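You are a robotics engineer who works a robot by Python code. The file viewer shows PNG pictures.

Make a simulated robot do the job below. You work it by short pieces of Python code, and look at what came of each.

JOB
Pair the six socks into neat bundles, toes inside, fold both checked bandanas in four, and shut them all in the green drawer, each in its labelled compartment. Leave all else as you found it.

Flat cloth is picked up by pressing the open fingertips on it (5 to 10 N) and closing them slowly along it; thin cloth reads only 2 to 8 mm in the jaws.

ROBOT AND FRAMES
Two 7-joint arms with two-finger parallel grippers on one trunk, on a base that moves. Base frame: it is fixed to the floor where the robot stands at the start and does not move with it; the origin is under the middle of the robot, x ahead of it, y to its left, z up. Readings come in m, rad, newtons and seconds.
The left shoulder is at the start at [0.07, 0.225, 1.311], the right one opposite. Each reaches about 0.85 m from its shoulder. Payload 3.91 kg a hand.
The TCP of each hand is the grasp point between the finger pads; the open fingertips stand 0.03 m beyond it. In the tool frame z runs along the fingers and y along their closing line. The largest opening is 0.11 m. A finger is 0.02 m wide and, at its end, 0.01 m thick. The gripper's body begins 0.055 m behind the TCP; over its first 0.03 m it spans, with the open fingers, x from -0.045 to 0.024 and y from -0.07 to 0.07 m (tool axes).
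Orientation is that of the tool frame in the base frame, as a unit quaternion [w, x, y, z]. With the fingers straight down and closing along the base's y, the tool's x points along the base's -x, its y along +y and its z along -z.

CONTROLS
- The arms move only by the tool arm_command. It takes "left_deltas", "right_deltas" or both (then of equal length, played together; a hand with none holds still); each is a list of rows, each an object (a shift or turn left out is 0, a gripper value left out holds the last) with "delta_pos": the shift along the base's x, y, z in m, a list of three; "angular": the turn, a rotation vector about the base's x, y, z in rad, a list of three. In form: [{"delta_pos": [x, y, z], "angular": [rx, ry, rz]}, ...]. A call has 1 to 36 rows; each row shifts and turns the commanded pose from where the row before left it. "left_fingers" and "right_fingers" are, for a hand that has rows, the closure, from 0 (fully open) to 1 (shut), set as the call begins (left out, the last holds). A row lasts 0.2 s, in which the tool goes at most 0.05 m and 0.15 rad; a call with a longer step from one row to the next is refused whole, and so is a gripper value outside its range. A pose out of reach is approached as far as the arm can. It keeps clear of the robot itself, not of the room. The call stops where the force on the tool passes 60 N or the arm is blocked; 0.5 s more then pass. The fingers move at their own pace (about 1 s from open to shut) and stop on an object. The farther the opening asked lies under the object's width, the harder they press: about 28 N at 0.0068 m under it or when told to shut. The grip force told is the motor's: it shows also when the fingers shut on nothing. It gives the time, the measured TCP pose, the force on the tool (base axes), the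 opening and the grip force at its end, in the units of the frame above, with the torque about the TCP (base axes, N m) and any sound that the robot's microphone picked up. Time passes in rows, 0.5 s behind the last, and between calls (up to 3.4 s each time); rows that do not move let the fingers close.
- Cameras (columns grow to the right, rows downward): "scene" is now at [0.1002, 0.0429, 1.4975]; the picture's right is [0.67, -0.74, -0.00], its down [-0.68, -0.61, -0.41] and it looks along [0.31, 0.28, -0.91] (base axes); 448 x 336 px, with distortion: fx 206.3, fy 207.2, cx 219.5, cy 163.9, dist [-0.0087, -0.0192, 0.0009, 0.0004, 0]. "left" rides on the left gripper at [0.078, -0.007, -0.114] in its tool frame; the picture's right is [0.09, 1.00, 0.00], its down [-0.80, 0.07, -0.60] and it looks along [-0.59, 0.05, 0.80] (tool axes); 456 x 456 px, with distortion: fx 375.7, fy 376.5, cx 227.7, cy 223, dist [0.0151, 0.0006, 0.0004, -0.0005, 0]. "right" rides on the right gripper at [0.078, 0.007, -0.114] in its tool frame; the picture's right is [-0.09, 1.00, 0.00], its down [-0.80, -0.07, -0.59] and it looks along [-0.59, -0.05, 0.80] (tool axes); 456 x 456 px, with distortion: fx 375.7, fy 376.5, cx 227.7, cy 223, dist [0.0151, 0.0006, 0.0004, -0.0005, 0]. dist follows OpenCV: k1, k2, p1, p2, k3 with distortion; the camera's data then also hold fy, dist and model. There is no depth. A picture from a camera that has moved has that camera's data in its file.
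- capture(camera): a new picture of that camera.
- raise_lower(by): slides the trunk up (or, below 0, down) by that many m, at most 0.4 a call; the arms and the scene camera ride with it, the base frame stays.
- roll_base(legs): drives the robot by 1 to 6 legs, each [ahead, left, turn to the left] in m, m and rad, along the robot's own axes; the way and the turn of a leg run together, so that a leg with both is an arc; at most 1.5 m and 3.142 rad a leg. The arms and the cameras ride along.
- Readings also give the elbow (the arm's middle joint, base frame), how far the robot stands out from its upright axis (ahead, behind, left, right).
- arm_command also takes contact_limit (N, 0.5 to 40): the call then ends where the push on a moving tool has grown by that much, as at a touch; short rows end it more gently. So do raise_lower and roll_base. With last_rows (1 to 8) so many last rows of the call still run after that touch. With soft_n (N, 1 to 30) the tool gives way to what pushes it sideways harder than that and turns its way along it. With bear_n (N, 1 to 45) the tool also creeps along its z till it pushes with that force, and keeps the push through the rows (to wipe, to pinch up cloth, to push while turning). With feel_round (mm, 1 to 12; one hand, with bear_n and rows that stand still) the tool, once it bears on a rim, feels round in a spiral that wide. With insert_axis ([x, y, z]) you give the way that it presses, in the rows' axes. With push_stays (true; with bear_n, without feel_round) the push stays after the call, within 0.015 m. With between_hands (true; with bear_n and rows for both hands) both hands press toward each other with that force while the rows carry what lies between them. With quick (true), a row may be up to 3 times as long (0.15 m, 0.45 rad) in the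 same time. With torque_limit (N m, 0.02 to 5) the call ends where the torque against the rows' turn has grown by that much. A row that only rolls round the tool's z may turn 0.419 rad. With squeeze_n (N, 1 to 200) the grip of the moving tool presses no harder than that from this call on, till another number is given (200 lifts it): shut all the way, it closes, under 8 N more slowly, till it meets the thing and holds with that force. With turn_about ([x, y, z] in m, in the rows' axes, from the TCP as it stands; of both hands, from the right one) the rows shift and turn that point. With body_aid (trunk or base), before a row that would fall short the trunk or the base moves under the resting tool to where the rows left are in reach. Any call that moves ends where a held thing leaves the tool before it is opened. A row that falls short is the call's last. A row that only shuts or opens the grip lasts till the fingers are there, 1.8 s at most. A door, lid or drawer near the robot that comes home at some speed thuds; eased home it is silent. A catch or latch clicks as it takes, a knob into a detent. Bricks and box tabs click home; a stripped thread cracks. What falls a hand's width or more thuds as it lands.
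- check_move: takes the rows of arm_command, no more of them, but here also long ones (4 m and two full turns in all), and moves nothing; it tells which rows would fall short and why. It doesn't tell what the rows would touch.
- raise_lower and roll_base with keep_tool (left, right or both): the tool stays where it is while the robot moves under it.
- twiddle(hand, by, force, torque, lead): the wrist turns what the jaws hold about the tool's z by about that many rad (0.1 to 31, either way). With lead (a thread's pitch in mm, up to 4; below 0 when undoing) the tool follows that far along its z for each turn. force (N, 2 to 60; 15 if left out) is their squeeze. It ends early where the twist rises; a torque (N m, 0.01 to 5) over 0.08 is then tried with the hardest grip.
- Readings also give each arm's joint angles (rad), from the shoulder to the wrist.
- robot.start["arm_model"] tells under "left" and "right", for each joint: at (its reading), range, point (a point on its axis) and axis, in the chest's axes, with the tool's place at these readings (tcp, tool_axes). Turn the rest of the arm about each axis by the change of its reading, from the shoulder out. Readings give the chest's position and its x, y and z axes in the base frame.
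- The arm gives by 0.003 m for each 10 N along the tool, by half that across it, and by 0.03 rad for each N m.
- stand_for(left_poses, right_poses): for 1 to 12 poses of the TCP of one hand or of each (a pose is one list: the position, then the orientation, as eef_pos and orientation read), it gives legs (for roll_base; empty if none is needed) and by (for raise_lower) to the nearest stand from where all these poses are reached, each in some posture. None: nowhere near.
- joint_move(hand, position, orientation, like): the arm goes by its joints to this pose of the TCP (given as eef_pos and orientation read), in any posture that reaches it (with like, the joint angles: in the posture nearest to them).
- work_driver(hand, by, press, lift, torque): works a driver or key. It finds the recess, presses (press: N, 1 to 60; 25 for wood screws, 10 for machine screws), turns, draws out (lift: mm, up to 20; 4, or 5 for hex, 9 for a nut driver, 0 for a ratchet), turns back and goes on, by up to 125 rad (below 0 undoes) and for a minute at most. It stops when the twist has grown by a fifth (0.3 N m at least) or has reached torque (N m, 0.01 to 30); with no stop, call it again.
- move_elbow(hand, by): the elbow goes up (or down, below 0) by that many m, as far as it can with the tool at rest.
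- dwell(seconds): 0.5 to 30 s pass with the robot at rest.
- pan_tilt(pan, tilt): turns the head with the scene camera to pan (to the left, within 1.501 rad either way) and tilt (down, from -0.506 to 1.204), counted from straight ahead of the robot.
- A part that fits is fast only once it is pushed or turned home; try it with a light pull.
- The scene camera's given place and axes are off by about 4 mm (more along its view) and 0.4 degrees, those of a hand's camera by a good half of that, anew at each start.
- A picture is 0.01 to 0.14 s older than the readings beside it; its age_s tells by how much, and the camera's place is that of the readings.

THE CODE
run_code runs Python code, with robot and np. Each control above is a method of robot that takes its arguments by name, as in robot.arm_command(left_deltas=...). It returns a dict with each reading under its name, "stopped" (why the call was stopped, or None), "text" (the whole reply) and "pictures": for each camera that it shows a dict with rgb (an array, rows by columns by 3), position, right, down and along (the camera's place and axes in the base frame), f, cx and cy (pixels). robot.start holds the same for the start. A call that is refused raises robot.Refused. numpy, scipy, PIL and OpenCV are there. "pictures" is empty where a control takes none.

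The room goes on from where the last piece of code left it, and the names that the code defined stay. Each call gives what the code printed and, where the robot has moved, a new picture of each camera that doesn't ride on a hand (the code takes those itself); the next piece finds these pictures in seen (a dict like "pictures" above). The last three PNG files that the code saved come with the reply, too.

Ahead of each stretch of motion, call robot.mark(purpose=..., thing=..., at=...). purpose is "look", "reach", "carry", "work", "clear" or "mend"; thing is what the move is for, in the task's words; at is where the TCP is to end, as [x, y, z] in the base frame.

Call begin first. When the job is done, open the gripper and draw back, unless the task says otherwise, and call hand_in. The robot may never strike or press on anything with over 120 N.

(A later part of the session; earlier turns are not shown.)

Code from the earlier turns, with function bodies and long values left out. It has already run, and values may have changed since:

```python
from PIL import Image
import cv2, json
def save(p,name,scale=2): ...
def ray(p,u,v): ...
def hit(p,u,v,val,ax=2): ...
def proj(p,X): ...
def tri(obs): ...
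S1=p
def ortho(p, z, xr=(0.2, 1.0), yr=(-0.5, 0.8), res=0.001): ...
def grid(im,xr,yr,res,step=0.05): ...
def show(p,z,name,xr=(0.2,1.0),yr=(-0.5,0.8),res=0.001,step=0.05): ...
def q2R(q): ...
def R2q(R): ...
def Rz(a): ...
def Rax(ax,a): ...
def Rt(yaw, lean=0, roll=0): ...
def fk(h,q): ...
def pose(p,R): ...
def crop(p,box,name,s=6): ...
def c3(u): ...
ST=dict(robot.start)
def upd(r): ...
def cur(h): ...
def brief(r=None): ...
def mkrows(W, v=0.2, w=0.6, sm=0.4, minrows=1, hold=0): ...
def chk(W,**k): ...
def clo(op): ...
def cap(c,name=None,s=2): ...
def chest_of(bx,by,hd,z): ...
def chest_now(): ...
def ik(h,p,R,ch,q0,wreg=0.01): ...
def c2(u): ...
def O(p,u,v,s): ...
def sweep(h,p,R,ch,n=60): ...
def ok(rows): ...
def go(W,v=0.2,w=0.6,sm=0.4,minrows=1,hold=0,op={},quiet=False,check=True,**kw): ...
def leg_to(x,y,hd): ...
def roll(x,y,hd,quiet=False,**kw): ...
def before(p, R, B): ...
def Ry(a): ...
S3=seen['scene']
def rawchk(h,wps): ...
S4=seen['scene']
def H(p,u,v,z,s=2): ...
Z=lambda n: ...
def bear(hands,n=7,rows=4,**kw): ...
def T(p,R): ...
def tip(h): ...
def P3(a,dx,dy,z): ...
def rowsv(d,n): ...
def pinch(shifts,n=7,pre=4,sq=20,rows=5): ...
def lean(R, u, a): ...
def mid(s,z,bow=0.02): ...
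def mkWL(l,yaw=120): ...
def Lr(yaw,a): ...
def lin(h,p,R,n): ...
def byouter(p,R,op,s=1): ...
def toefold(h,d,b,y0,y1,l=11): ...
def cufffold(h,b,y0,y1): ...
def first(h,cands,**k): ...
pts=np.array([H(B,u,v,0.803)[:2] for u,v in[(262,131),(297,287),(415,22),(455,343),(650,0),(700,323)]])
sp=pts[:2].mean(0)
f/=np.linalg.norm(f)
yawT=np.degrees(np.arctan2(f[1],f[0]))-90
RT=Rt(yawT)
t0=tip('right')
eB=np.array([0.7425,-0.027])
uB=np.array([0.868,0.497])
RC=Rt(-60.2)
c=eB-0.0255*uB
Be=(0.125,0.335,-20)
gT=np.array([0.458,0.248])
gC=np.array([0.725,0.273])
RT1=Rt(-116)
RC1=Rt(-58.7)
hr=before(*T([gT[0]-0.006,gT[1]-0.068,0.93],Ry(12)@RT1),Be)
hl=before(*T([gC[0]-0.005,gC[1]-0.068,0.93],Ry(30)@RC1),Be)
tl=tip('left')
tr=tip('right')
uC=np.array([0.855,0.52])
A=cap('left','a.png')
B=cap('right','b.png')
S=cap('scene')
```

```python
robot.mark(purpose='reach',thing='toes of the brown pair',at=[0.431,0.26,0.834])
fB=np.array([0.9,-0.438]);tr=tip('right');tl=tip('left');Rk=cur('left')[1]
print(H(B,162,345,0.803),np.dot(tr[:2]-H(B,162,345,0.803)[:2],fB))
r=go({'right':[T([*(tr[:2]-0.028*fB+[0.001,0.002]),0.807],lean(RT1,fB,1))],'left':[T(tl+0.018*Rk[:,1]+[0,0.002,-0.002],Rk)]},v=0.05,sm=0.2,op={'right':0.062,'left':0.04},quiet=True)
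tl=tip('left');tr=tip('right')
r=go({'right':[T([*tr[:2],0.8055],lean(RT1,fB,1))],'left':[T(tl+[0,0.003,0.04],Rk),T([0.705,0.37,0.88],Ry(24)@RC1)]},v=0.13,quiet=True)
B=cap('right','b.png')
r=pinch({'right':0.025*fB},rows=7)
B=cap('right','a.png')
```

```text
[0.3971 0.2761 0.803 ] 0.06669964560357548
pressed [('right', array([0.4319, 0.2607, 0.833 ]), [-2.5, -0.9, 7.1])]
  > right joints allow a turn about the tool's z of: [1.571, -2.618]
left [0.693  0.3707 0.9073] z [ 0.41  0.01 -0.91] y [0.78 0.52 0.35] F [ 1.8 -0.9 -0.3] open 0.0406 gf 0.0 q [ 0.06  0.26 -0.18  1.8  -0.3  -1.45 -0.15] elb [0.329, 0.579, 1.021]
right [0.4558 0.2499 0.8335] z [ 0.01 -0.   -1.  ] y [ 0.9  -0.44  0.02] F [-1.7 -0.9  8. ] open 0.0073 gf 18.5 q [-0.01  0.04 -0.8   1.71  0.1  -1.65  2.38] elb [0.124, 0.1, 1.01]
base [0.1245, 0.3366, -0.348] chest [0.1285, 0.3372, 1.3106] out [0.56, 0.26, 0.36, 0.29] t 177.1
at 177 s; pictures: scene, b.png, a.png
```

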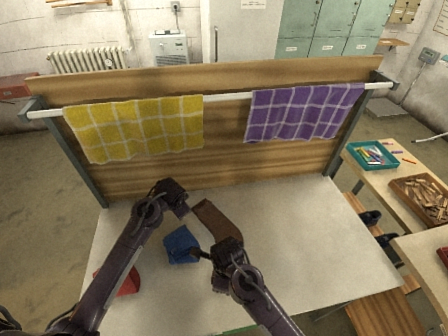

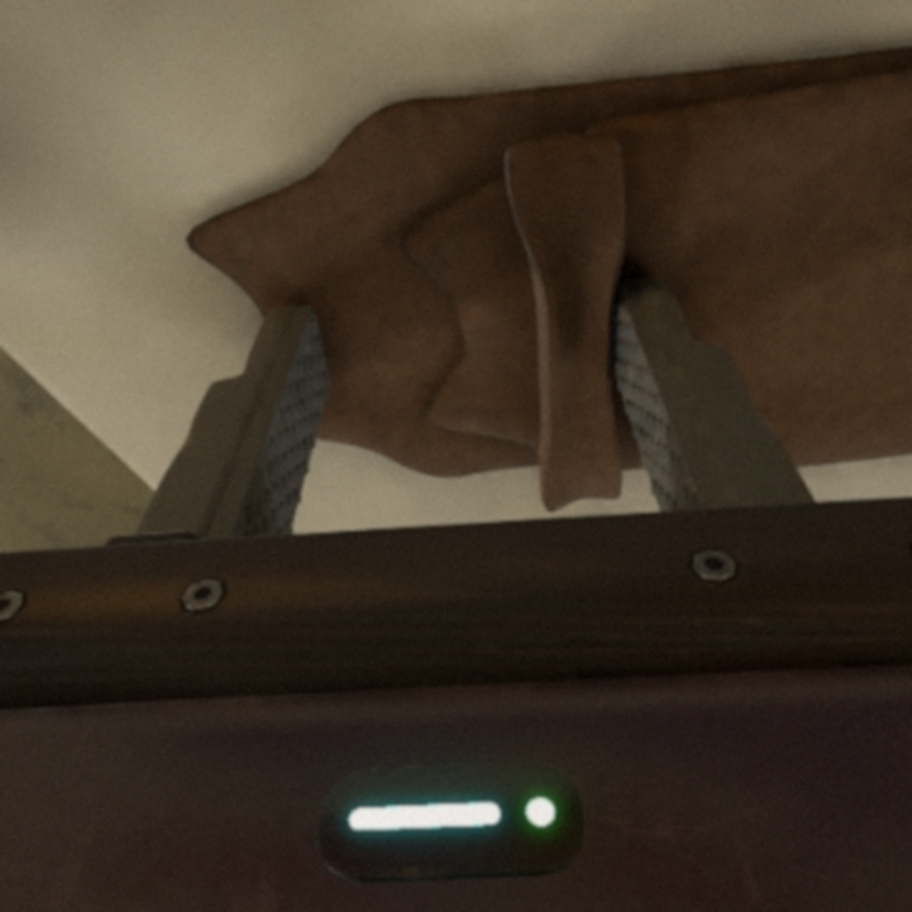

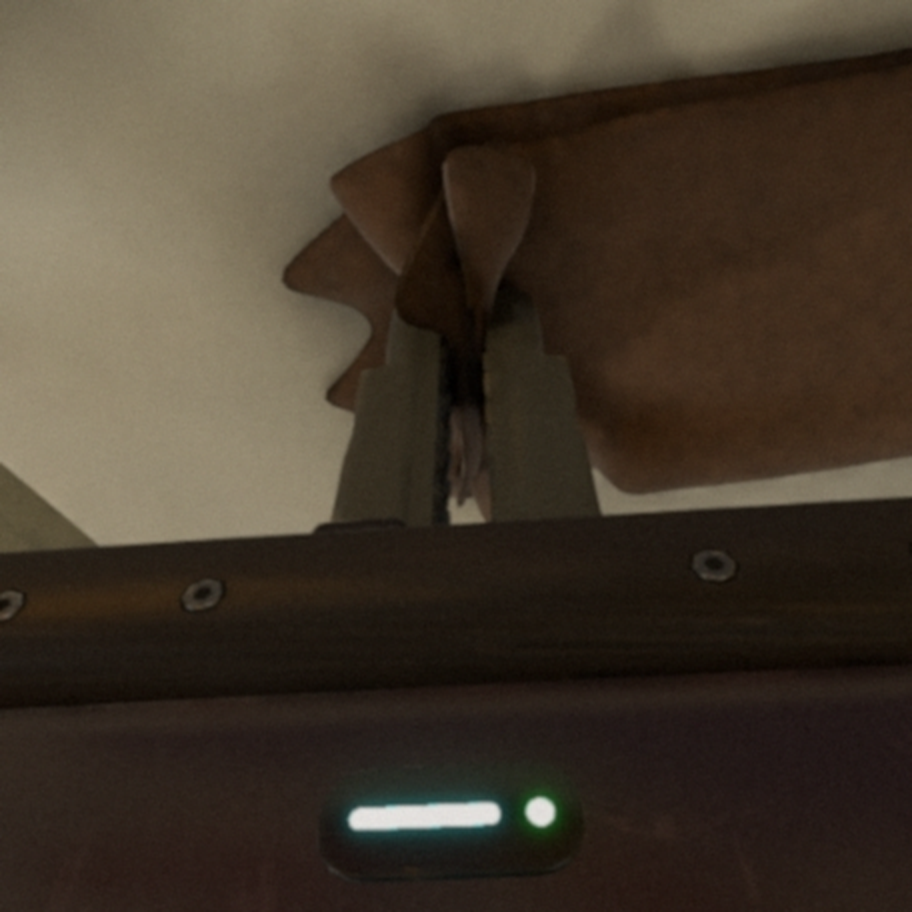

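```python
robot.mark(purpose='work',thing='fold the brown toes onto the leg',at=[0.62,0.235,0.85])
WR=toefold('right',[-0.035,0.0],[0.624,0.234,0.820],-116,-60)
WL=lin('left',[0.70,0.48,0.89],Ry(24)@RC1,5)
r=go({'right':WR,'left':WL},v=0.11)
B=cap('right','a.png');show(B,0.806,'c.png',(0.45,0.85),(0.05,0.42),0.0004,0.05)
```

```text
> left joints allow a turn about the tool's z of: [4.189, -3.84]
  > right joints allow a turn about the tool's z of: [0.0, -6.283]
left [0.6877 0.4802 0.9173] z [ 0.41 -0.01 -0.91] y [0.78 0.52 0.34] F [ 2.6 -0.7  0. ] open 0.0406 gf 0.1 q [-0.09  0.08  0.27  1.94 -0.5  -1.44 -0.4 ] elb [0.272, 0.556, 1.012]
right [0.6165 0.2332 0.8462] z [ 0.2  -0.   -0.98] y [0.85 0.5  0.17] F [-1.1 -0.5  1.1] open 0.0065 gf 23.9 q [ 0.36 -0.12 -0.64  1.26 -0.36 -1.42  1.71] elb [0.243, 0.107, 1.039]
base [0.1245, 0.3366, -0.348] chest [0.1295, 0.3375, 1.3106] out [0.54, 0.26, 0.38, 0.28] t 181.1
at 181 s; pictures: scene, a.png, c.png
```

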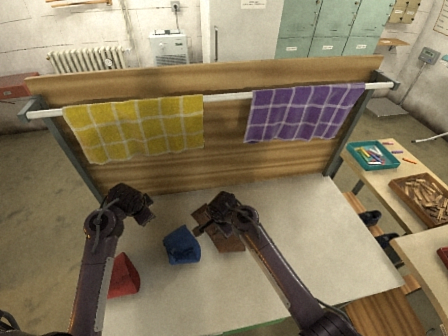

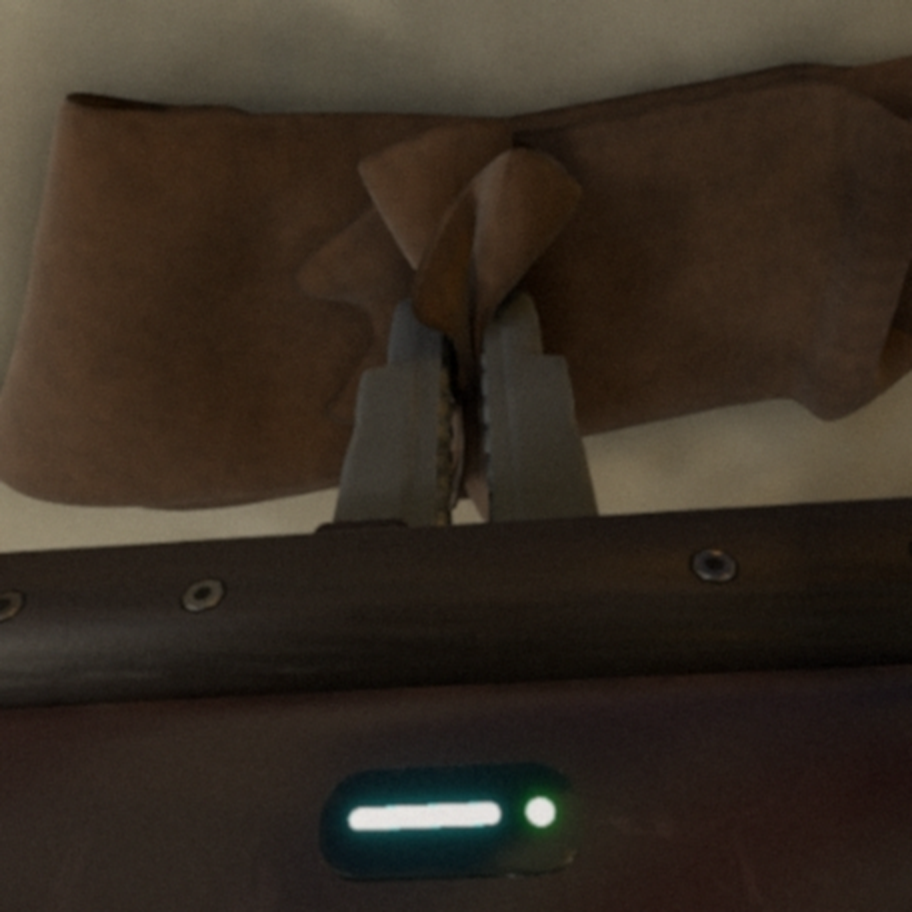

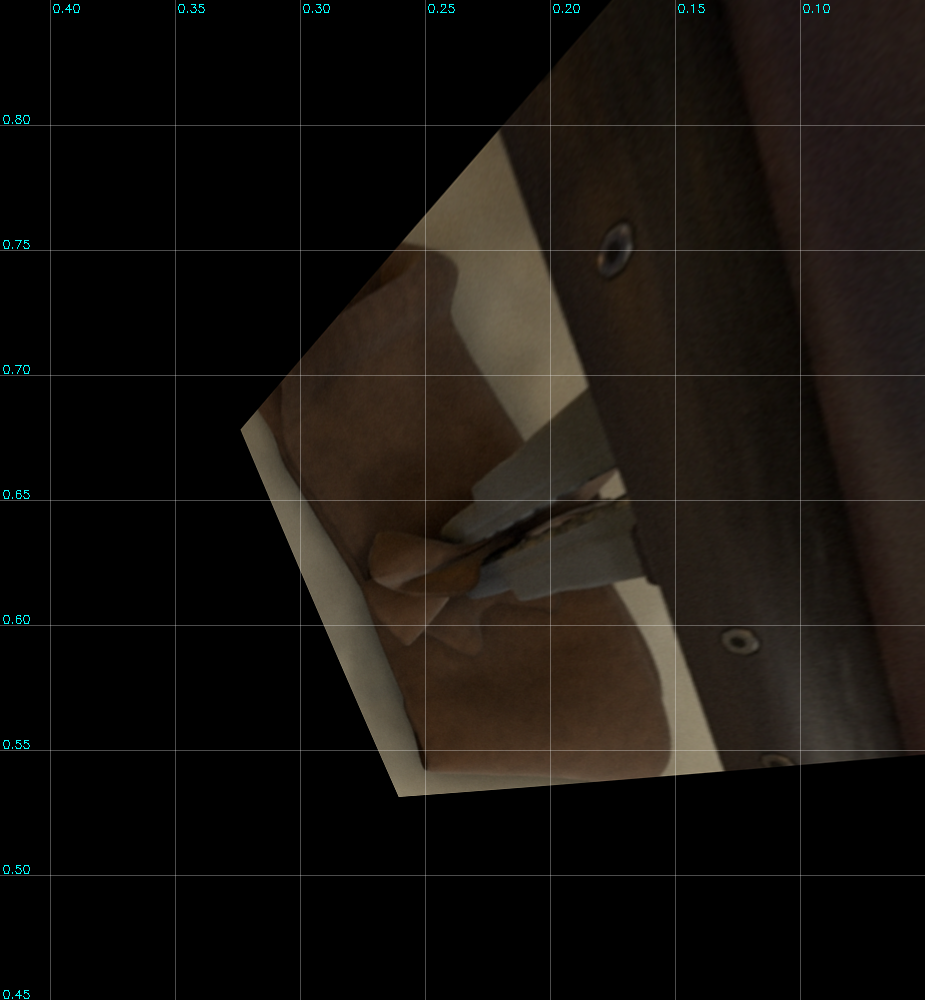

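```python
robot.mark(purpose='clear',thing='brown toes',at=[0.47,0.0,0.91])
t0=tip('right');Rn=cur('right')[1]
r=go({'right':[T(t0+[0.003,0.002,0.002],Rn)]},minrows=3,sm=0.2,op={'right':0.03},quiet=True)
robot.mark(purpose='reach',thing='cuffs of the brown pair',at=[0.705,0.285,0.875])
r=go({'right':[T(t0+[-0.002,0.0,0.055],Rn),T([0.56,0.11,0.885],Ry(14)@Rt(-68)),T([0.50,0.0,0.89],Ry(18)@Rt(-75))],
      'left':[T([0.703,0.465,0.89],Ry(23)@RC1),T([0.708,0.38,0.878],Ry(15)@RC1),T([0.706,0.285,0.848],Ry(3)@RC1)]},v=0.15,op={'left':0.042})
A=cap('left','a.png');show(A,0.804,'b.png',(0.56,0.8),(0.17,0.37),0.00025,0.02);S=cap('scene');show(S,0.815,'c.png',(0.48,0.8),(0.1,0.37),0.0003,0.02)
```

```text
CHECK: right hand would fall short: row 5, 6, 7, 8, 9, 10, 11, 12, 13 (row 5: the arm would meet the robot's body; short by 0.02 m and 0.017 rad; another posture of the arm reaches the last pose; with body_aid the robot looks for a place from which the rows are in reach)
Traceback (most recent call last):
  File "code62", line 6, in <module>
    r=go({'right':[T(t0+[-0.002,0.0,0.055],Rn),T([0.56,0.11,0.885],Ry(14)@Rt(-68)),T([0.50,0.0,0.89],Ry(18)@Rt(-75))],
  File "code10", line 9, in go
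    if check and not ok(rows): raise RuntimeError('not moved')
                               ^^^^^^^^^^^^^^^^^^^^^^^^^^^^^^^
RuntimeError: not moved
at 182 s; pictures: scene
```

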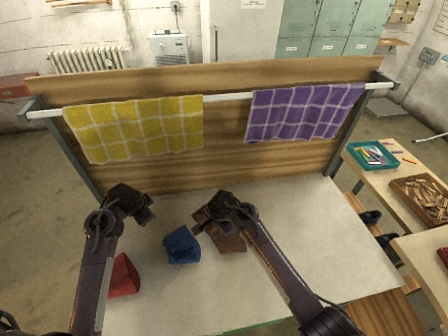

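```python
t0=tip('right')
WL=[T([0.703,0.465,0.89],Ry(23)@RC1),T([0.708,0.38,0.878],Ry(15)@RC1),T([0.706,0.285,0.848],Ry(3)@RC1)]
def firstW(cands,**k):
    for W in cands:
        rows,_=mkrows(W,**{a:b for a,b in k.items() if a in('v','w','sm')})
        if ok(rows): return go(W,**k)
    raise RuntimeError('none')
cands=[{'left':WL,'right':[T(t0+[0.0,-0.002,0.055],Ry(16)@Rt(-60)),T([0.62,0.10,0.885],Ry(l)@Rt(y1)),T([x,-0.02,0.90],Ry(l)@Rt(y2))]} for l,y1,y2,x in [(22,-50,-40,0.60),(22,-60,-60,0.60),(26,-65,-70,0.58),(26,-70,-80,0.56)]]
r=firstW(cands,v=0.15,op={'left':0.042})
A=cap('left','a.png');show(A,0.804,'b.png',(0.56,0.8),(0.17,0.37),0.00025,0.02);S=cap('scene');SC=[S];show(S,0.815,'c.png',(0.48,0.8),(0.1,0.37),0.0003,0.02)
```

```text
> left joints allow a turn about the tool's z of: [3.84, 0.0]
  > right joints allow a turn about the tool's z of: [3.142, -5.411]
left [0.7044 0.2844 0.8776] z [ 0.05  0.01 -1.  ] y [0.85 0.52 0.05] F [ 2.1 -0.2 -1.5] open 0.0406 gf 0.2 q [ 0.38 -0.04 -0.1   1.33 -0.33 -1.67 -0.23] elb [0.384, 0.466, 1.04]
right [ 0.5881 -0.0205  0.9275] z [ 0.37 -0.   -0.93] y [0.6  0.77 0.24] F [-0.2  0.6  0.4] open 0.0296 gf 0.1 q [ 0.26 -0.06  0.17  1.62 -1.02 -1.48  1.21] elb [0.209, 0.085, 1.026]
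base [0.1245, 0.3366, -0.348] chest [0.1304, 0.3354, 1.3105] out [0.61, 0.26, 0.28, 0.31] t 186.2
at 186 s; pictures: scene, a.png, b.png, c.png
```

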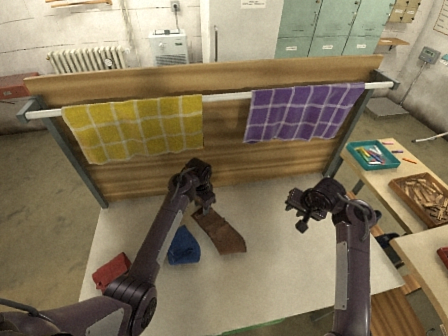

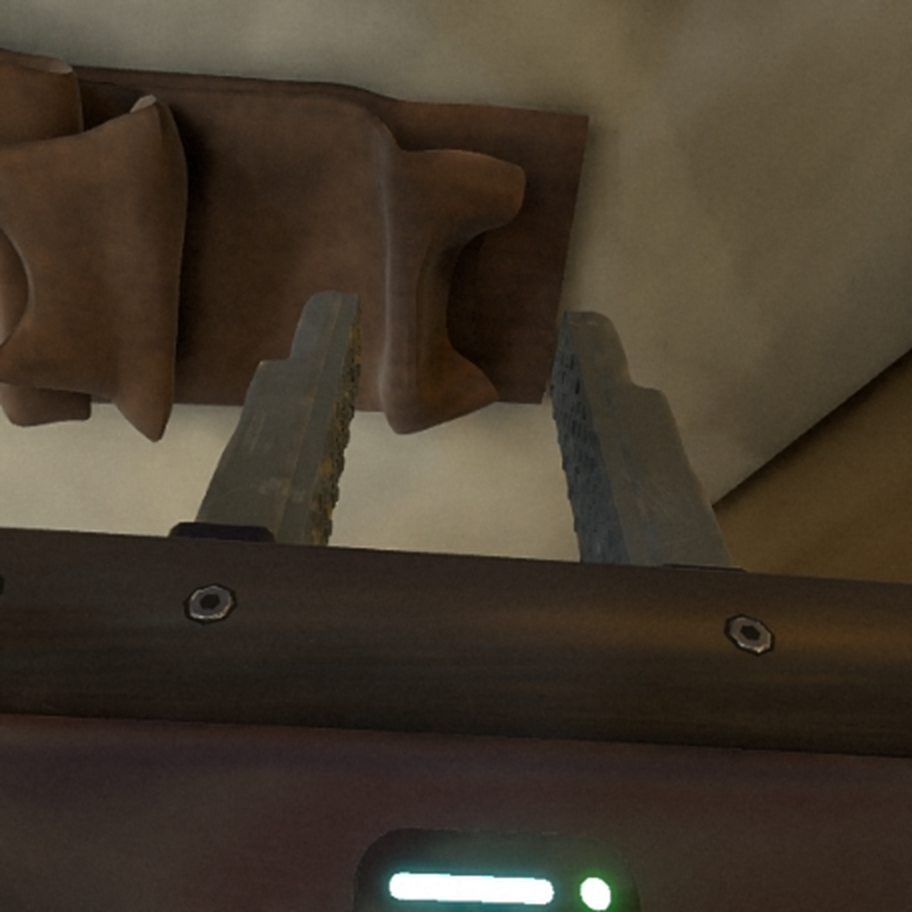

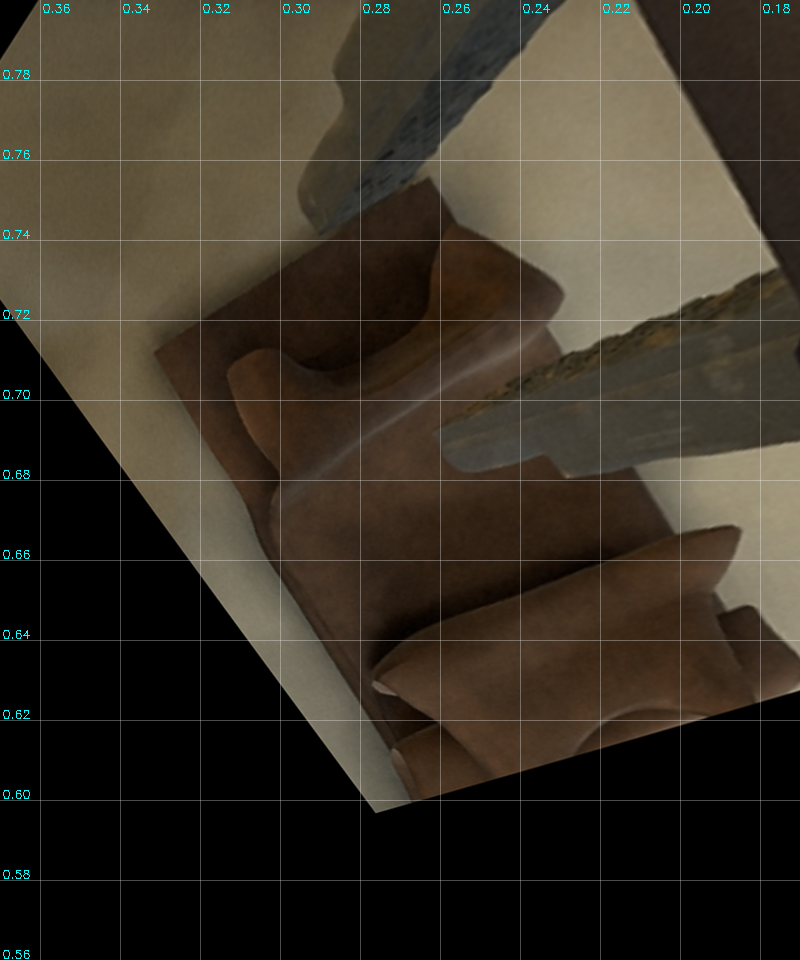

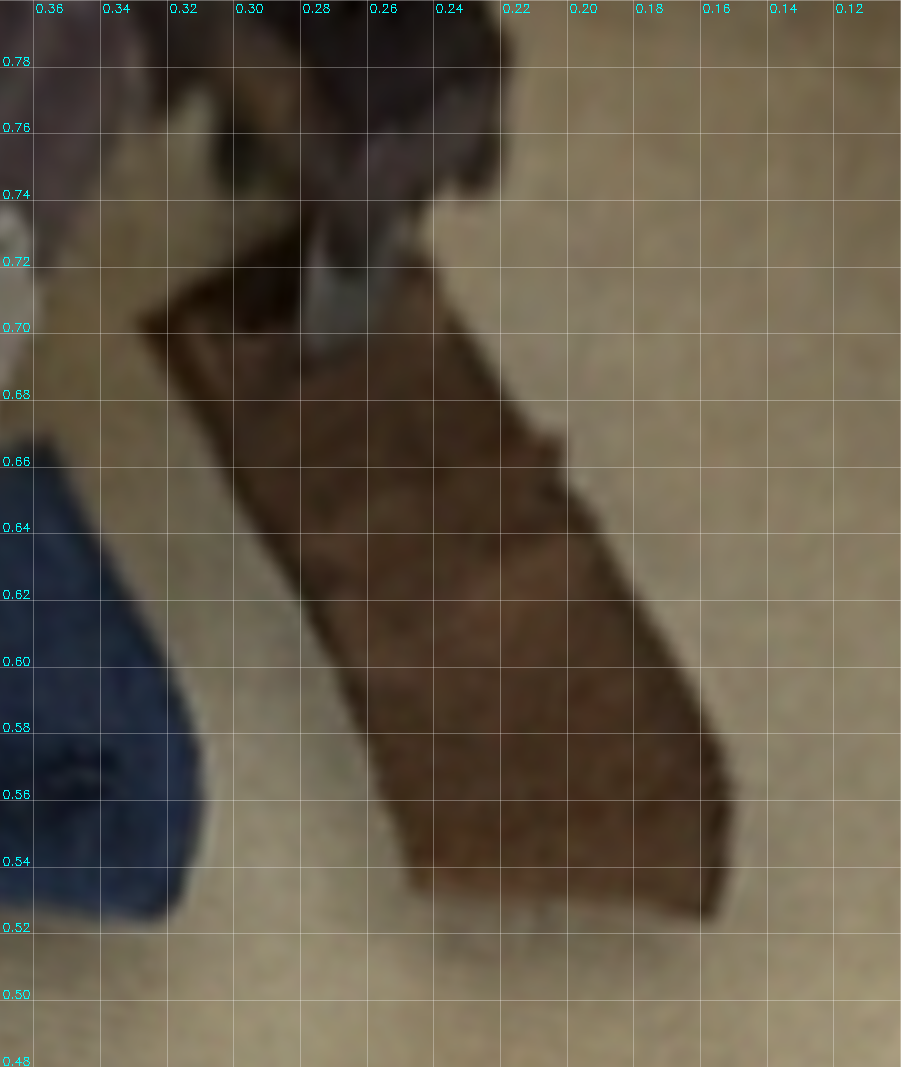

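```python
uC=np.array([0.845,0.535]);RC2=Rt(-57.7);c=np.array([0.734,0.297])-0.0295*uC
r=go({'left':[T([*c,0.83],RC2),T([*c,0.807],lean(RC2,uC,-2))]},v=0.06,op={'left':0.047},quiet=True)
r=pinch({'left':-0.015*uC},rows=6)
A=cap('left','b.png')
if ST['left_opening']>0.005:
    robot.mark(purpose='work',thing='fold the brown cuffs over the toes',at=[0.56,0.2,0.857])
    r=go({'left':cufffold('left',[0.574,0.206],-57.7,-67)},v=0.08)
    A=cap('left','a.png')
```

```text
pressed [('left', array([0.7096, 0.2823, 0.8337]), [-0.7, 0.7, 8.2])]
  > left joints allow a turn about the tool's z of: [5.061, -2.443]
left [0.6983 0.274  0.8338] z [-0.02 -0.02 -1.  ] y [ 0.84  0.53 -0.03] F [3.4 2.6 8.2] open 0.0062 gf 20.9 q [ 0.41 -0.07 -0.08  1.16 -0.31 -1.58 -0.24] elb [0.39, 0.456, 1.044]
right [ 0.5876 -0.0204  0.9279] z [ 0.38 -0.   -0.93] y [0.6  0.77 0.24] F [-0.2  0.7 -0.5] open 0.0296 gf 0.0 q [ 0.26 -0.06  0.17  1.62 -1.02 -1.48  1.21] elb [0.209, 0.084, 1.026]
base [0.1245, 0.3366, -0.348] chest [0.1291, 0.3356, 1.3106] out [0.61, 0.26, 0.28, 0.31] t 190.7
  > left joints allow a turn about the tool's z of: [2.269, -0.698]
left [0.5583 0.1998 0.8519] z [ 0.45  0.2  -0.87] y [0.8  0.34 0.49] F [ 2.2 -1.  -0.6] open 0.006 gf 20.7 q [ 1.36 -0.12 -2.11  1.32 -1.37 -0.48  2.32] elb [0.52, 0.377, 1.239]
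right [ 0.5879 -0.0211  0.9275] z [ 0.37  0.   -0.93] y [0.59 0.77 0.24] F [0.6 0.7 1. ] open 0.0296 gf 0.0 q [ 0.26 -0.07  0.18  1.62 -1.02 -1.48  1.21] elb [0.209, 0.086, 1.025]
base [0.1245, 0.3366, -0.348] chest [0.1302, 0.3344, 1.3096] out [0.58, 0.26, 0.28, 0.31] t 196.9
at 197 s; pictures: scene, b.png, a.png
```

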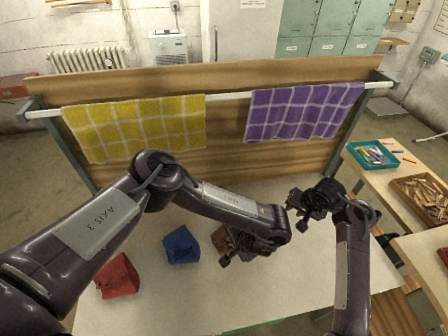

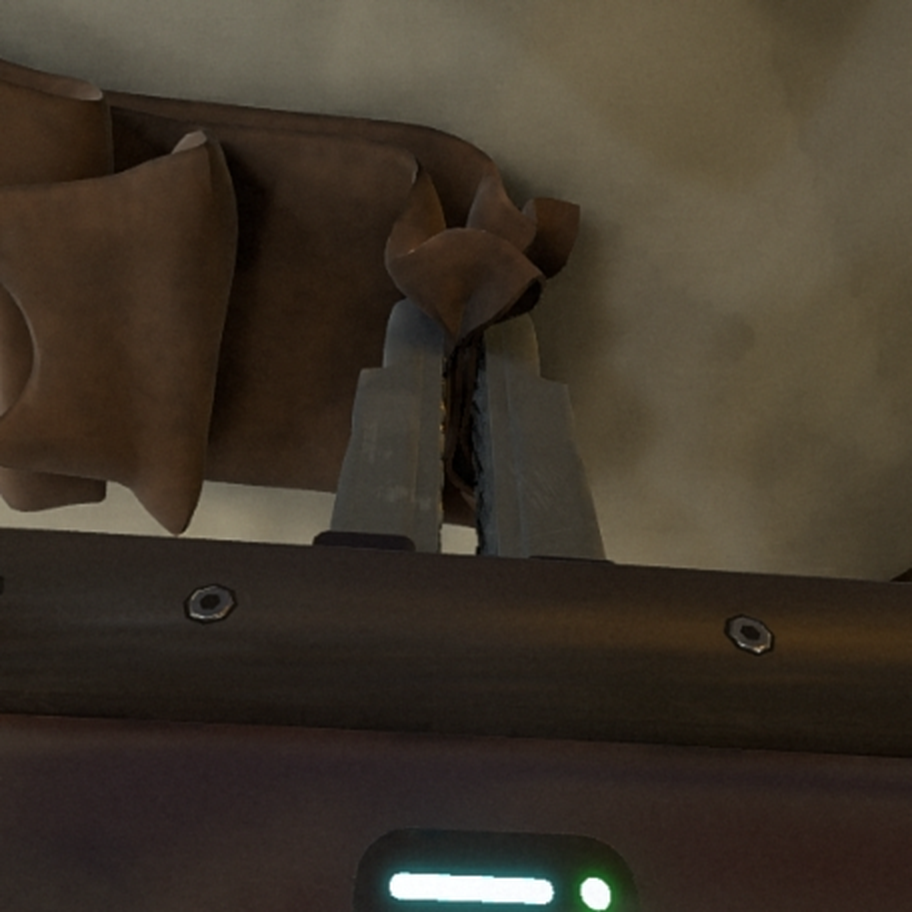

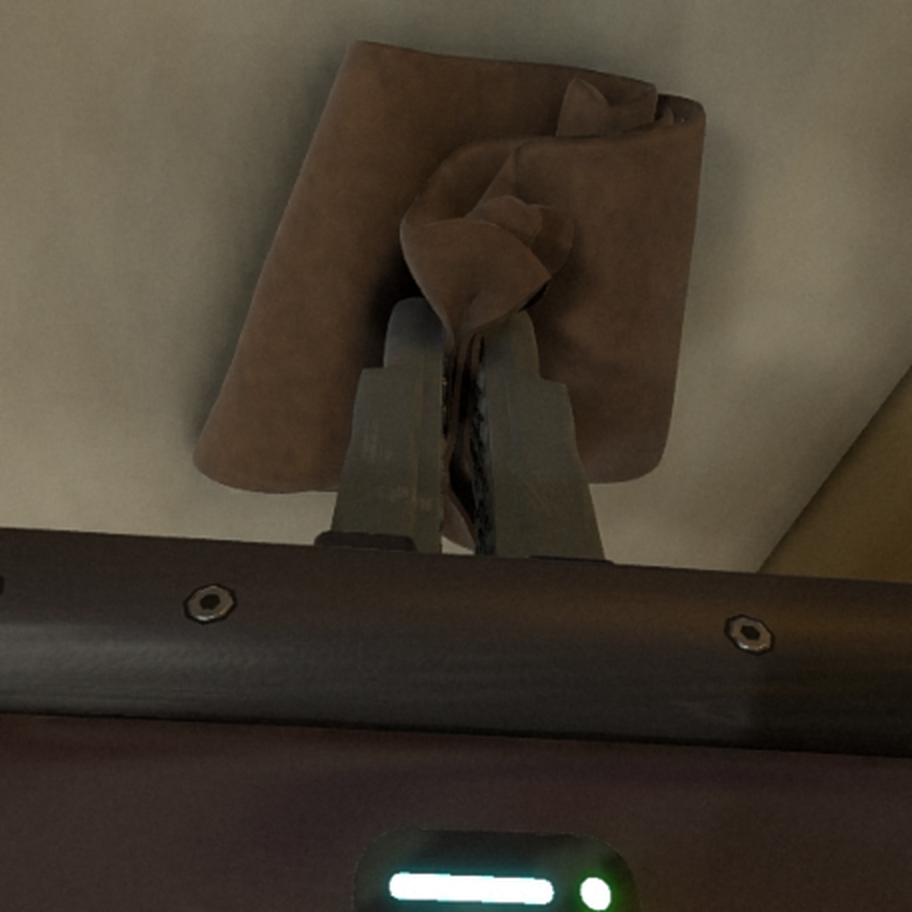

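```python
robot.mark(purpose='clear',thing='brown bundle',at=[0.57,0.27,0.93])
t0=tip('left');Rk=cur('left')[1]
r=go({'left':[T(t0+[-0.003,0.004,0.008],Rk)]},v=0.04,sm=0.2,minrows=3,op={'left':0.04},quiet=True)
t0=tip('left')
r=first('left',[[T(t0+[-0.006,0.0,0.03],Rk),T(t0+[0.0,0.04,0.07],Rk)],[T(t0+[0.01,0.01,0.025],Rk),T(t0+[0.03,0.06,0.06],Rk)]],v=0.1)
A=cap('left','a.png');S=cap('scene');SC.append(S)
im=np.concatenate([SC[0]['rgb'][80:180,50:230],S['rgb'][80:180,50:230]],0);Image.fromarray(im).resize((180*6,200*6),Image.BICUBIC).save('b.png')
```

```text
> left joints allow a turn about the tool's z of: [2.269, -0.524]
left [0.5553 0.2437 0.9305] z [ 0.45  0.2  -0.87] y [0.8  0.34 0.49] F [ 1.8 -0.9 -2.9] open 0.04 gf 0.1 q [ 1.74 -0.07 -2.24  1.73 -1.31 -0.23  2.56] elb [0.534, 0.388, 1.346]
right [ 0.5877 -0.0211  0.9273] z [ 0.37 -0.   -0.93] y [0.6  0.77 0.24] F [-0.2  0.8  0.9] open 0.0296 gf 0.0 q [ 0.26 -0.07  0.18  1.62 -1.02 -1.48  1.21] elb [0.21, 0.086, 1.024]
base [0.1245, 0.3366, -0.348] chest [0.13, 0.3346, 1.3089] out [0.58, 0.26, 0.29, 0.31] t 200.3
at 200 s; pictures: scene, a.png, b.png
```

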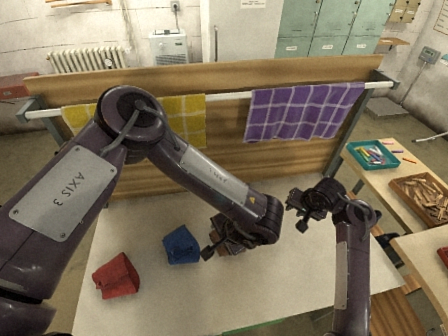

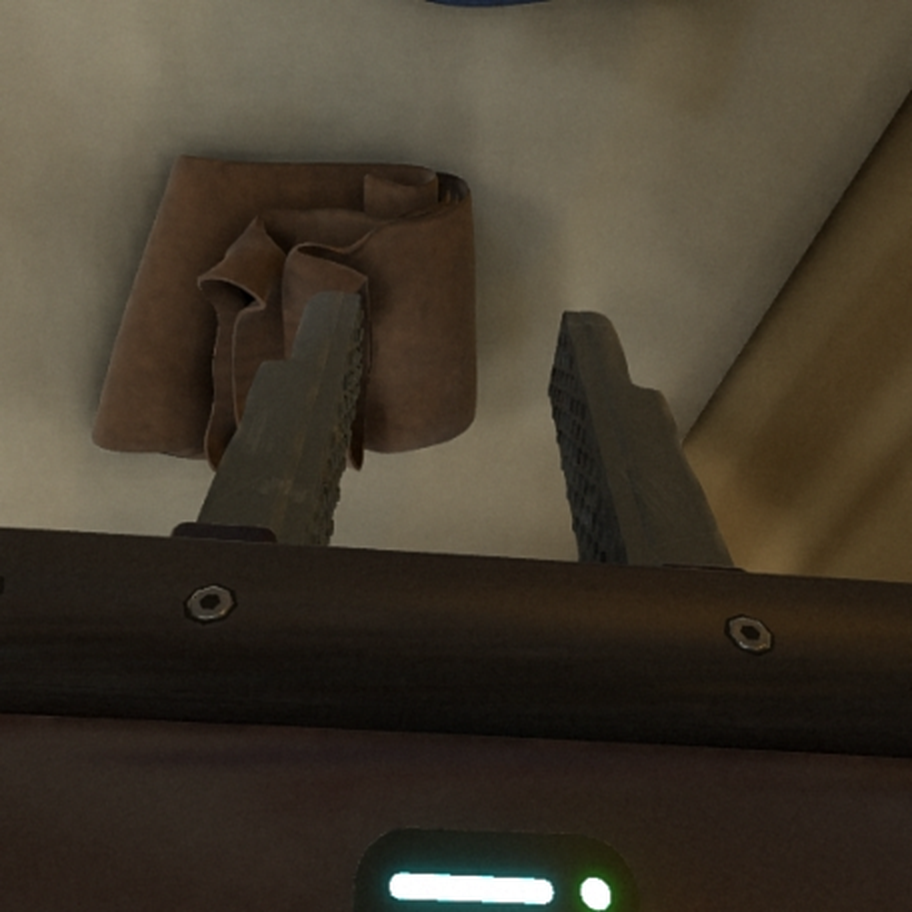

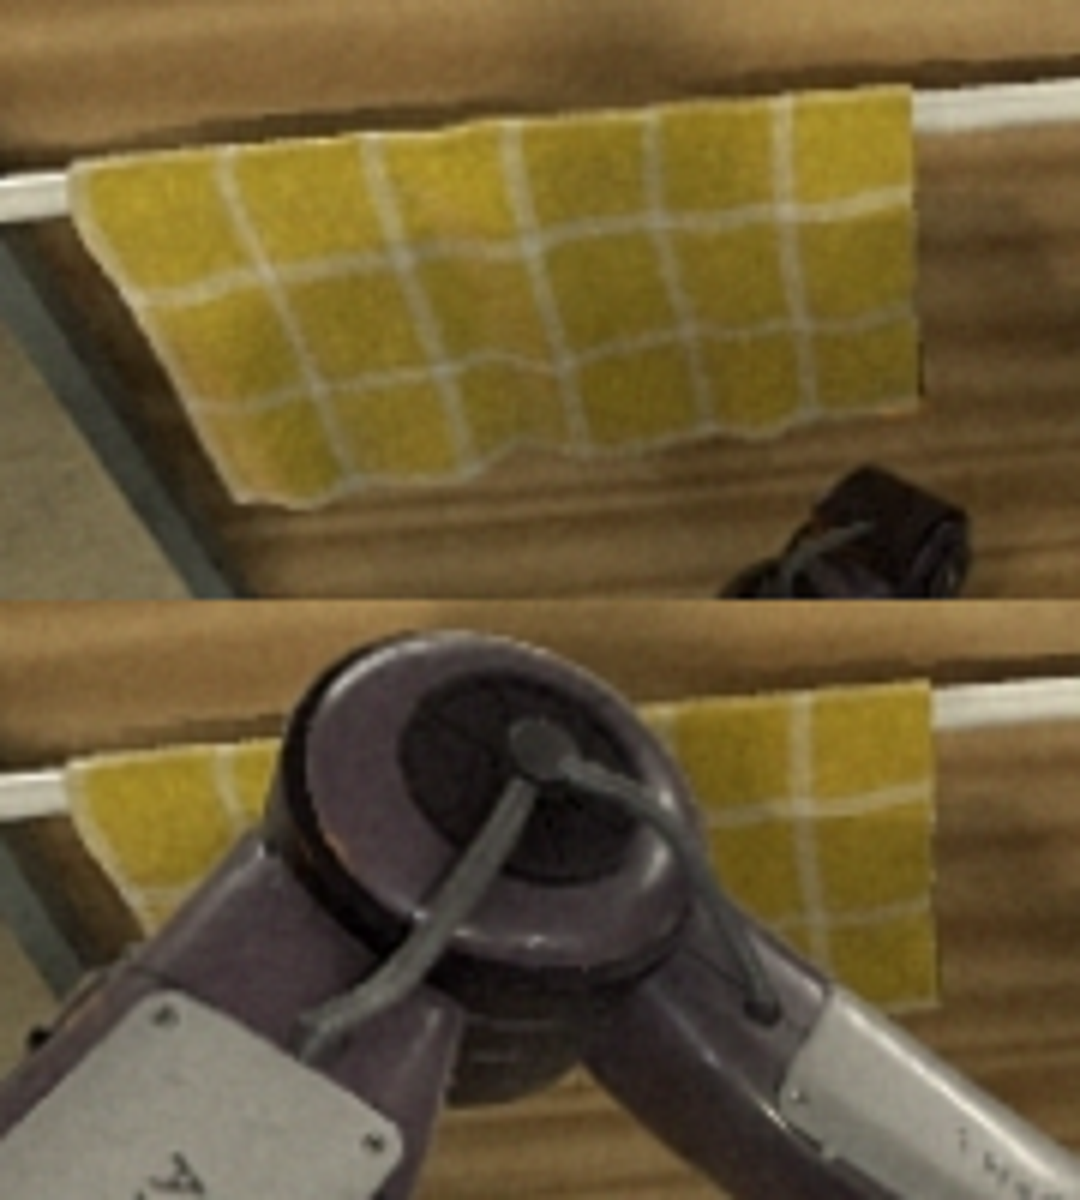

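```python
crop(A,(30,60,260,250),'a.png',5)
for z in [0.83,0.84,0.85]:
    print(z,'hem edge',H(A,366,280,z)[:2],H(A,358,468,z)[:2],'fold',H(A,290,255,z)[:2],'inner',H(A,200,280,z)[:2],H(A,212,468,z)[:2],'far',H(A,474,300,z)[:2])
print('heel',H(A,182,157,0.81),H(A,95,440,0.81))
show(A,0.825,'b.png',(0.48,0.7),(0.10,0.32),0.00025,0.02)
```

```text
0.83 hem edge [0.5873 0.2367] [0.6135 0.1696] fold [0.5615 0.2375] inner [0.5397 0.224 ] [0.5612 0.1643] far [0.629  0.2403]
0.84 hem edge [0.5812 0.2394] [0.6061 0.1758] fold [0.5567 0.2402] inner [0.536  0.2274] [0.5564 0.1708] far [0.6208 0.2429]
0.85 hem edge [0.5751 0.2422] [0.5987 0.1819] fold [0.5519 0.243 ] inner [0.5324 0.2308] [0.5517 0.1772] far [0.6126 0.2455]
heel [0.5326 0.2495 0.81  ] [0.5311 0.1581 0.81  ]
at 200 s; pictures: a.png, b.png
```

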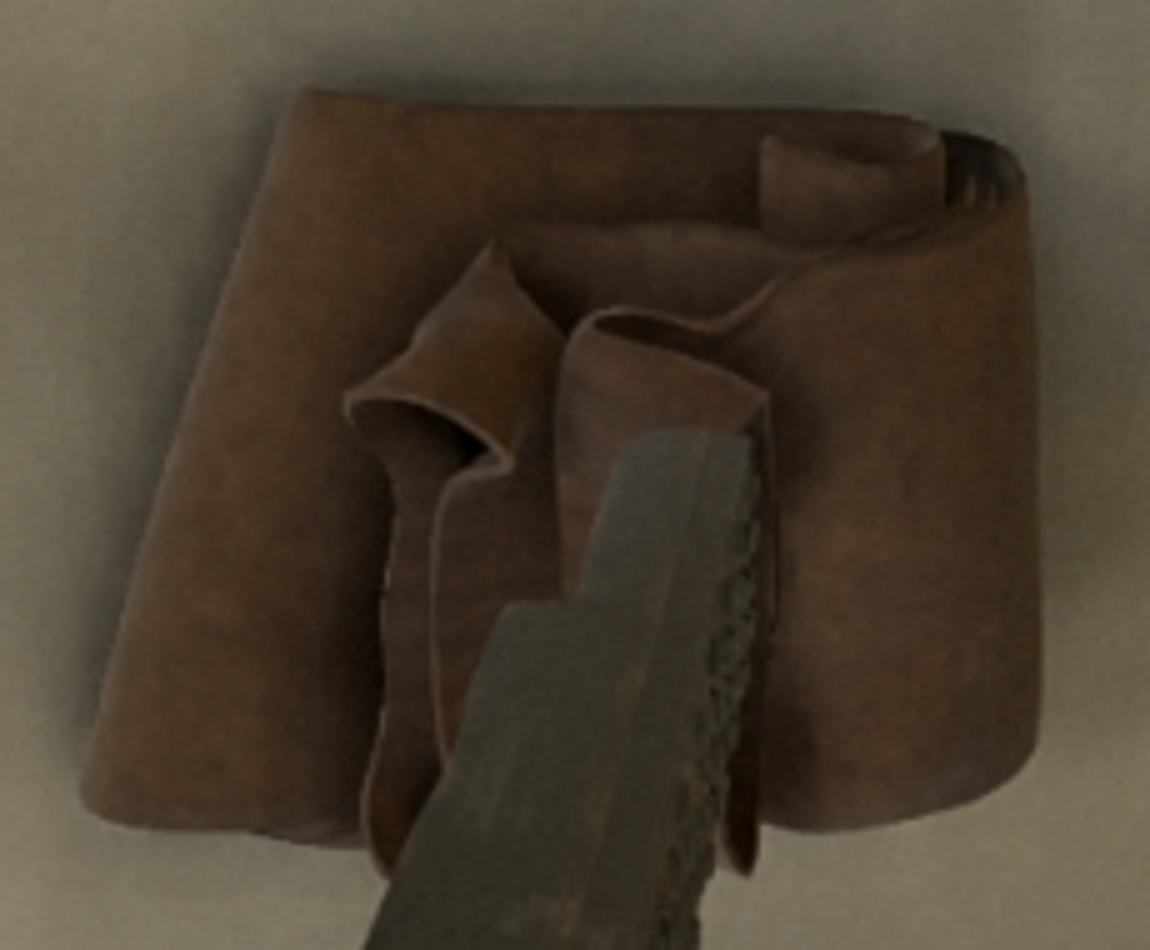

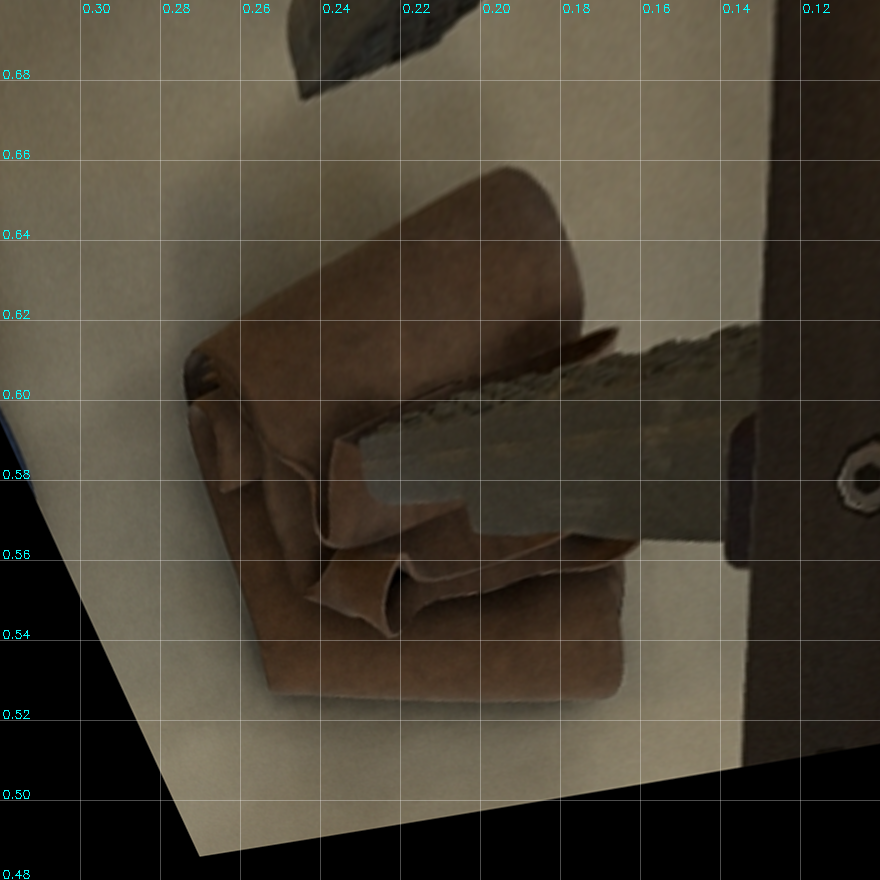

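```python
robot.mark(purpose='work',thing='smooth the brown cuffs over the bundle',at=[0.545,0.205,0.876])
Rk=cur('left')[1];off=0.028*Rk[:,1]
r=go({'left':[T(np.array([0.619,0.222,0.868])+off,Rk),T(np.array([0.617,0.219,0.838])+off,Rk),T(np.array([0.59,0.213,0.837])+off,Rk),T(np.array([0.528,0.203,0.834])+off,Rk),T(np.array([0.52,0.215,0.875])+off,Rk)]},v=[0.12,0.08,0.06,0.06,0.1])
A=cap('left','a.png');S=cap('scene');SC.append(S)
```

```text
> left joints allow a turn about the tool's z of: [1.92, -0.349]
left [0.5292 0.2191 0.9144] z [ 0.45  0.2  -0.87] y [0.8  0.34 0.49] F [-1.1  0.3 -2.3] open 0.04 gf 0.1 q [ 1.63 -0.15 -2.19  1.64 -1.37 -0.27  2.58] elb [0.523, 0.366, 1.317]
right [ 0.5879 -0.0211  0.9273] z [ 0.37  0.   -0.93] y [0.59 0.77 0.24] F [-0.7  0.8  0.5] open 0.0296 gf 0.0 q [ 0.26 -0.06  0.17  1.62 -1.02 -1.48  1.21] elb [0.208, 0.084, 1.026]
base [0.1245, 0.3366, -0.348] chest [0.13, 0.3345, 1.3108] out [0.58, 0.26, 0.29, 0.31] t 204.1
at 204 s; pictures: scene, a.png
```

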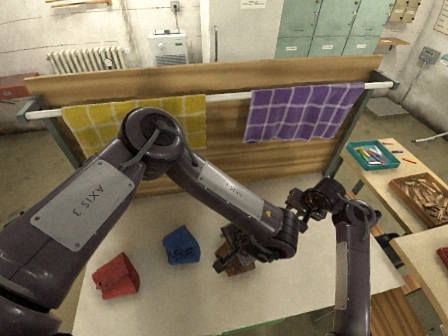

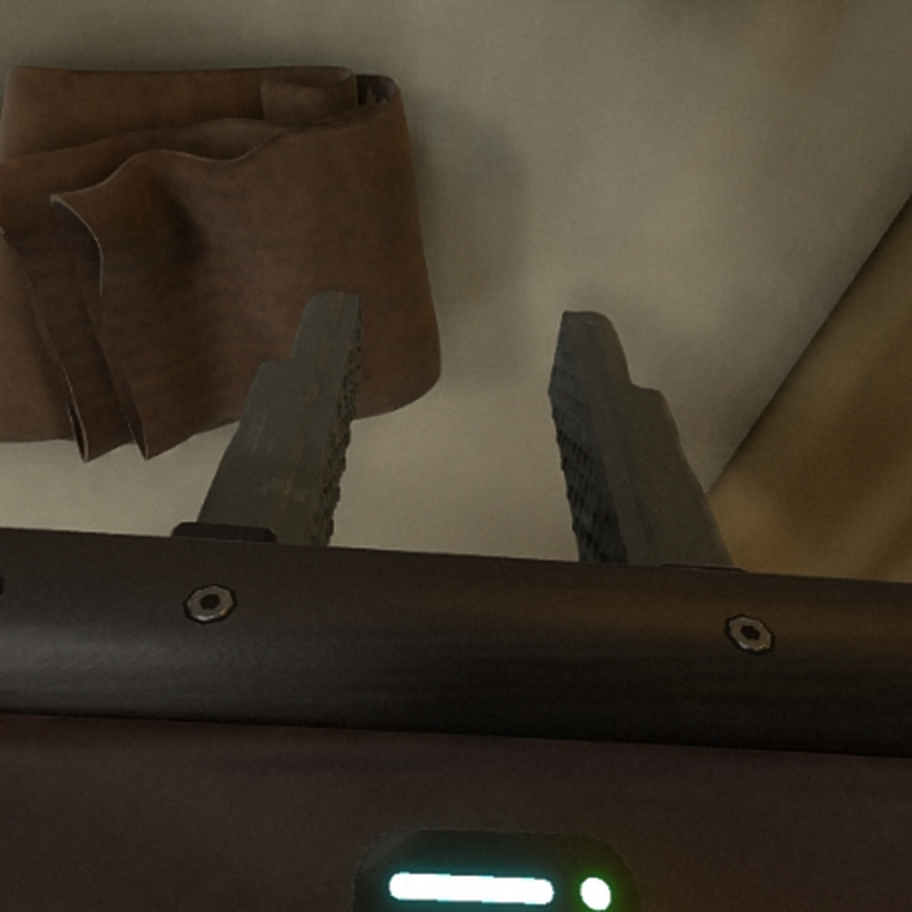

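```python
def zoom(p,pts,r=14,s=12):
    ims=[]
    for u,v in pts:
        u0,v0=int(u)-r,int(v)-r
        im=np.array(Image.fromarray(p['rgb']).crop((u0,v0,u0+2*r,v0+2*r)).resize((2*r*s,2*r*s),Image.BICUBIC))
        cv2.drawMarker(im,(int((u-u0+0.5)*s),int((v-v0+0.5)*s)),(255,0,0),cv2.MARKER_CROSS,14,1)
        ims.append(im)
    return np.concatenate(ims,1)
Lr_=np.array([0.750,0.66,1.272]);Rr_=np.array([0.737,-0.305,1.268])
rows=[]
for p in [S1,S3,S4,SC[0]]:
    uv=proj(p,[Lr_,(Lr_*0.52+Rr_*0.48),Rr_]);print(p['position'],uv.round(1).tolist())
    rows.append(zoom(p,uv,14,10))
Image.fromarray(np.concatenate(rows,0)).save('a.png')
```

```text
[0.1443 0.0252 1.5482] [[97.9, 133.6], [213.9, 146.8], [386.8, 167.2]]
[0.1372 0.0138 1.523 ] [[55.9, 68.9], [189.4, 76.7], [364.6, 90.4]]
[0.2595 0.0458 1.5231] [[122.1, 66.2], [252.0, 96.7], [486.2, 160.3]]
[0.259  0.3015 1.5236] [[27.3, 116.5], [222.0, 97.5], [388.3, 84.4]]
at 204 s; pictures: a.png
```

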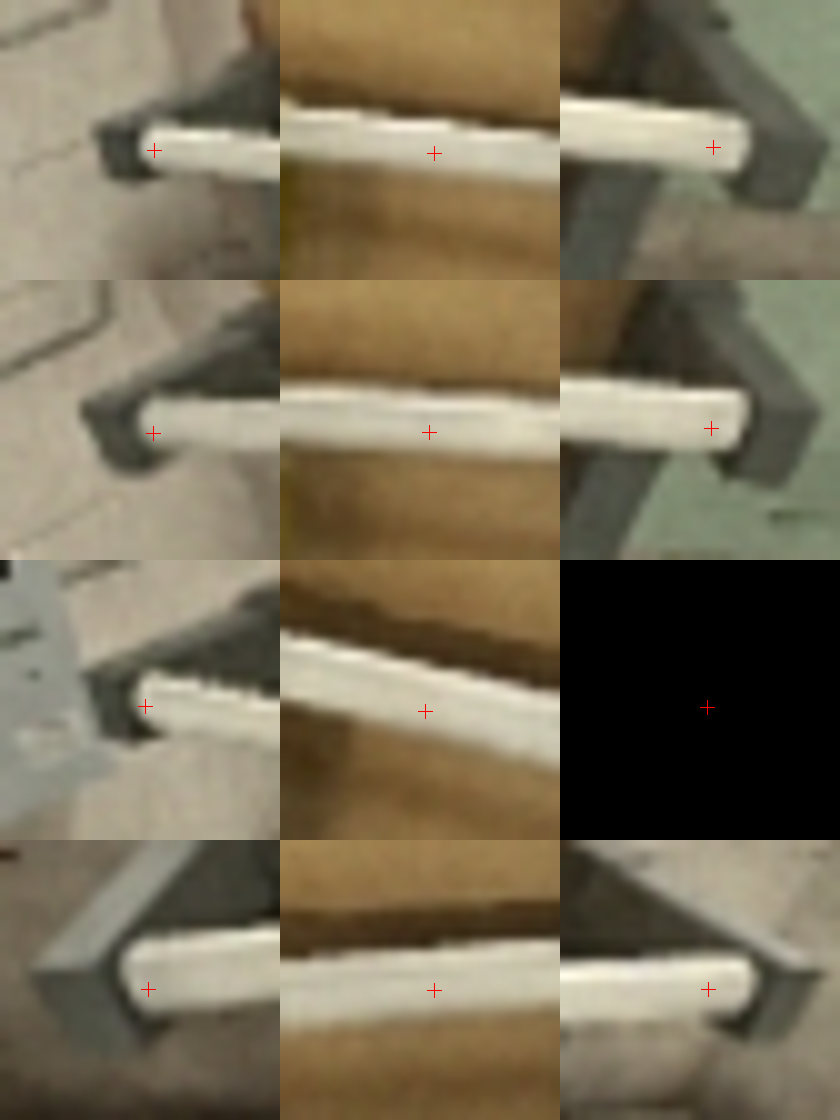

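```python
Lr_,e1=tri([(S1,97.4,133.6),(S3,55.5,68.2),(S4,122.1,65.6),(SC[0],25.8,114.9)])
Rr_,e2=tri([(S1,389.5,167.0),(S3,367.3,89.7),(SC[0],391.6,84.0)])
print(Lr_,np.round(e1,4),Rr_,np.round(e2,4))
def vplane(p,x,name=None,yr=(-0.35,0.7),zr=(1.05,1.38),res=0.0007):
    ys=np.arange(yr[1],yr[0],-res);zs=np.arange(zr[1],zr[0],-res);Y,Zz=np.meshgrid(ys,zs)
    X=x+(Y-0.18)*0.0135
    uv=proj(p,np.stack([X.ravel(),Y.ravel(),Zz.ravel()],1)).astype(np.float32)
    im=cv2.remap(p['rgb'],uv[:,0].reshape(Y.shape),uv[:,1].reshape(Y.shape),cv2.INTER_CUBIC)
    im=grid(im,zr,yr,res,0.05)
    if name: Image.fromarray(im).save(name)
    return im
Image.fromarray(np.concatenate([vplane(p,0.733) for p in [S3,SC[0],SC[-1]]],0)).save('a.png')
```

```text
[0.7549 0.6656 1.2718] [0.0023 0.0005 0.0005 0.002 ] [ 0.7296 -0.3071  1.2731] [0.     0.0005 0.0005]
at 204 s; pictures: a.png
```

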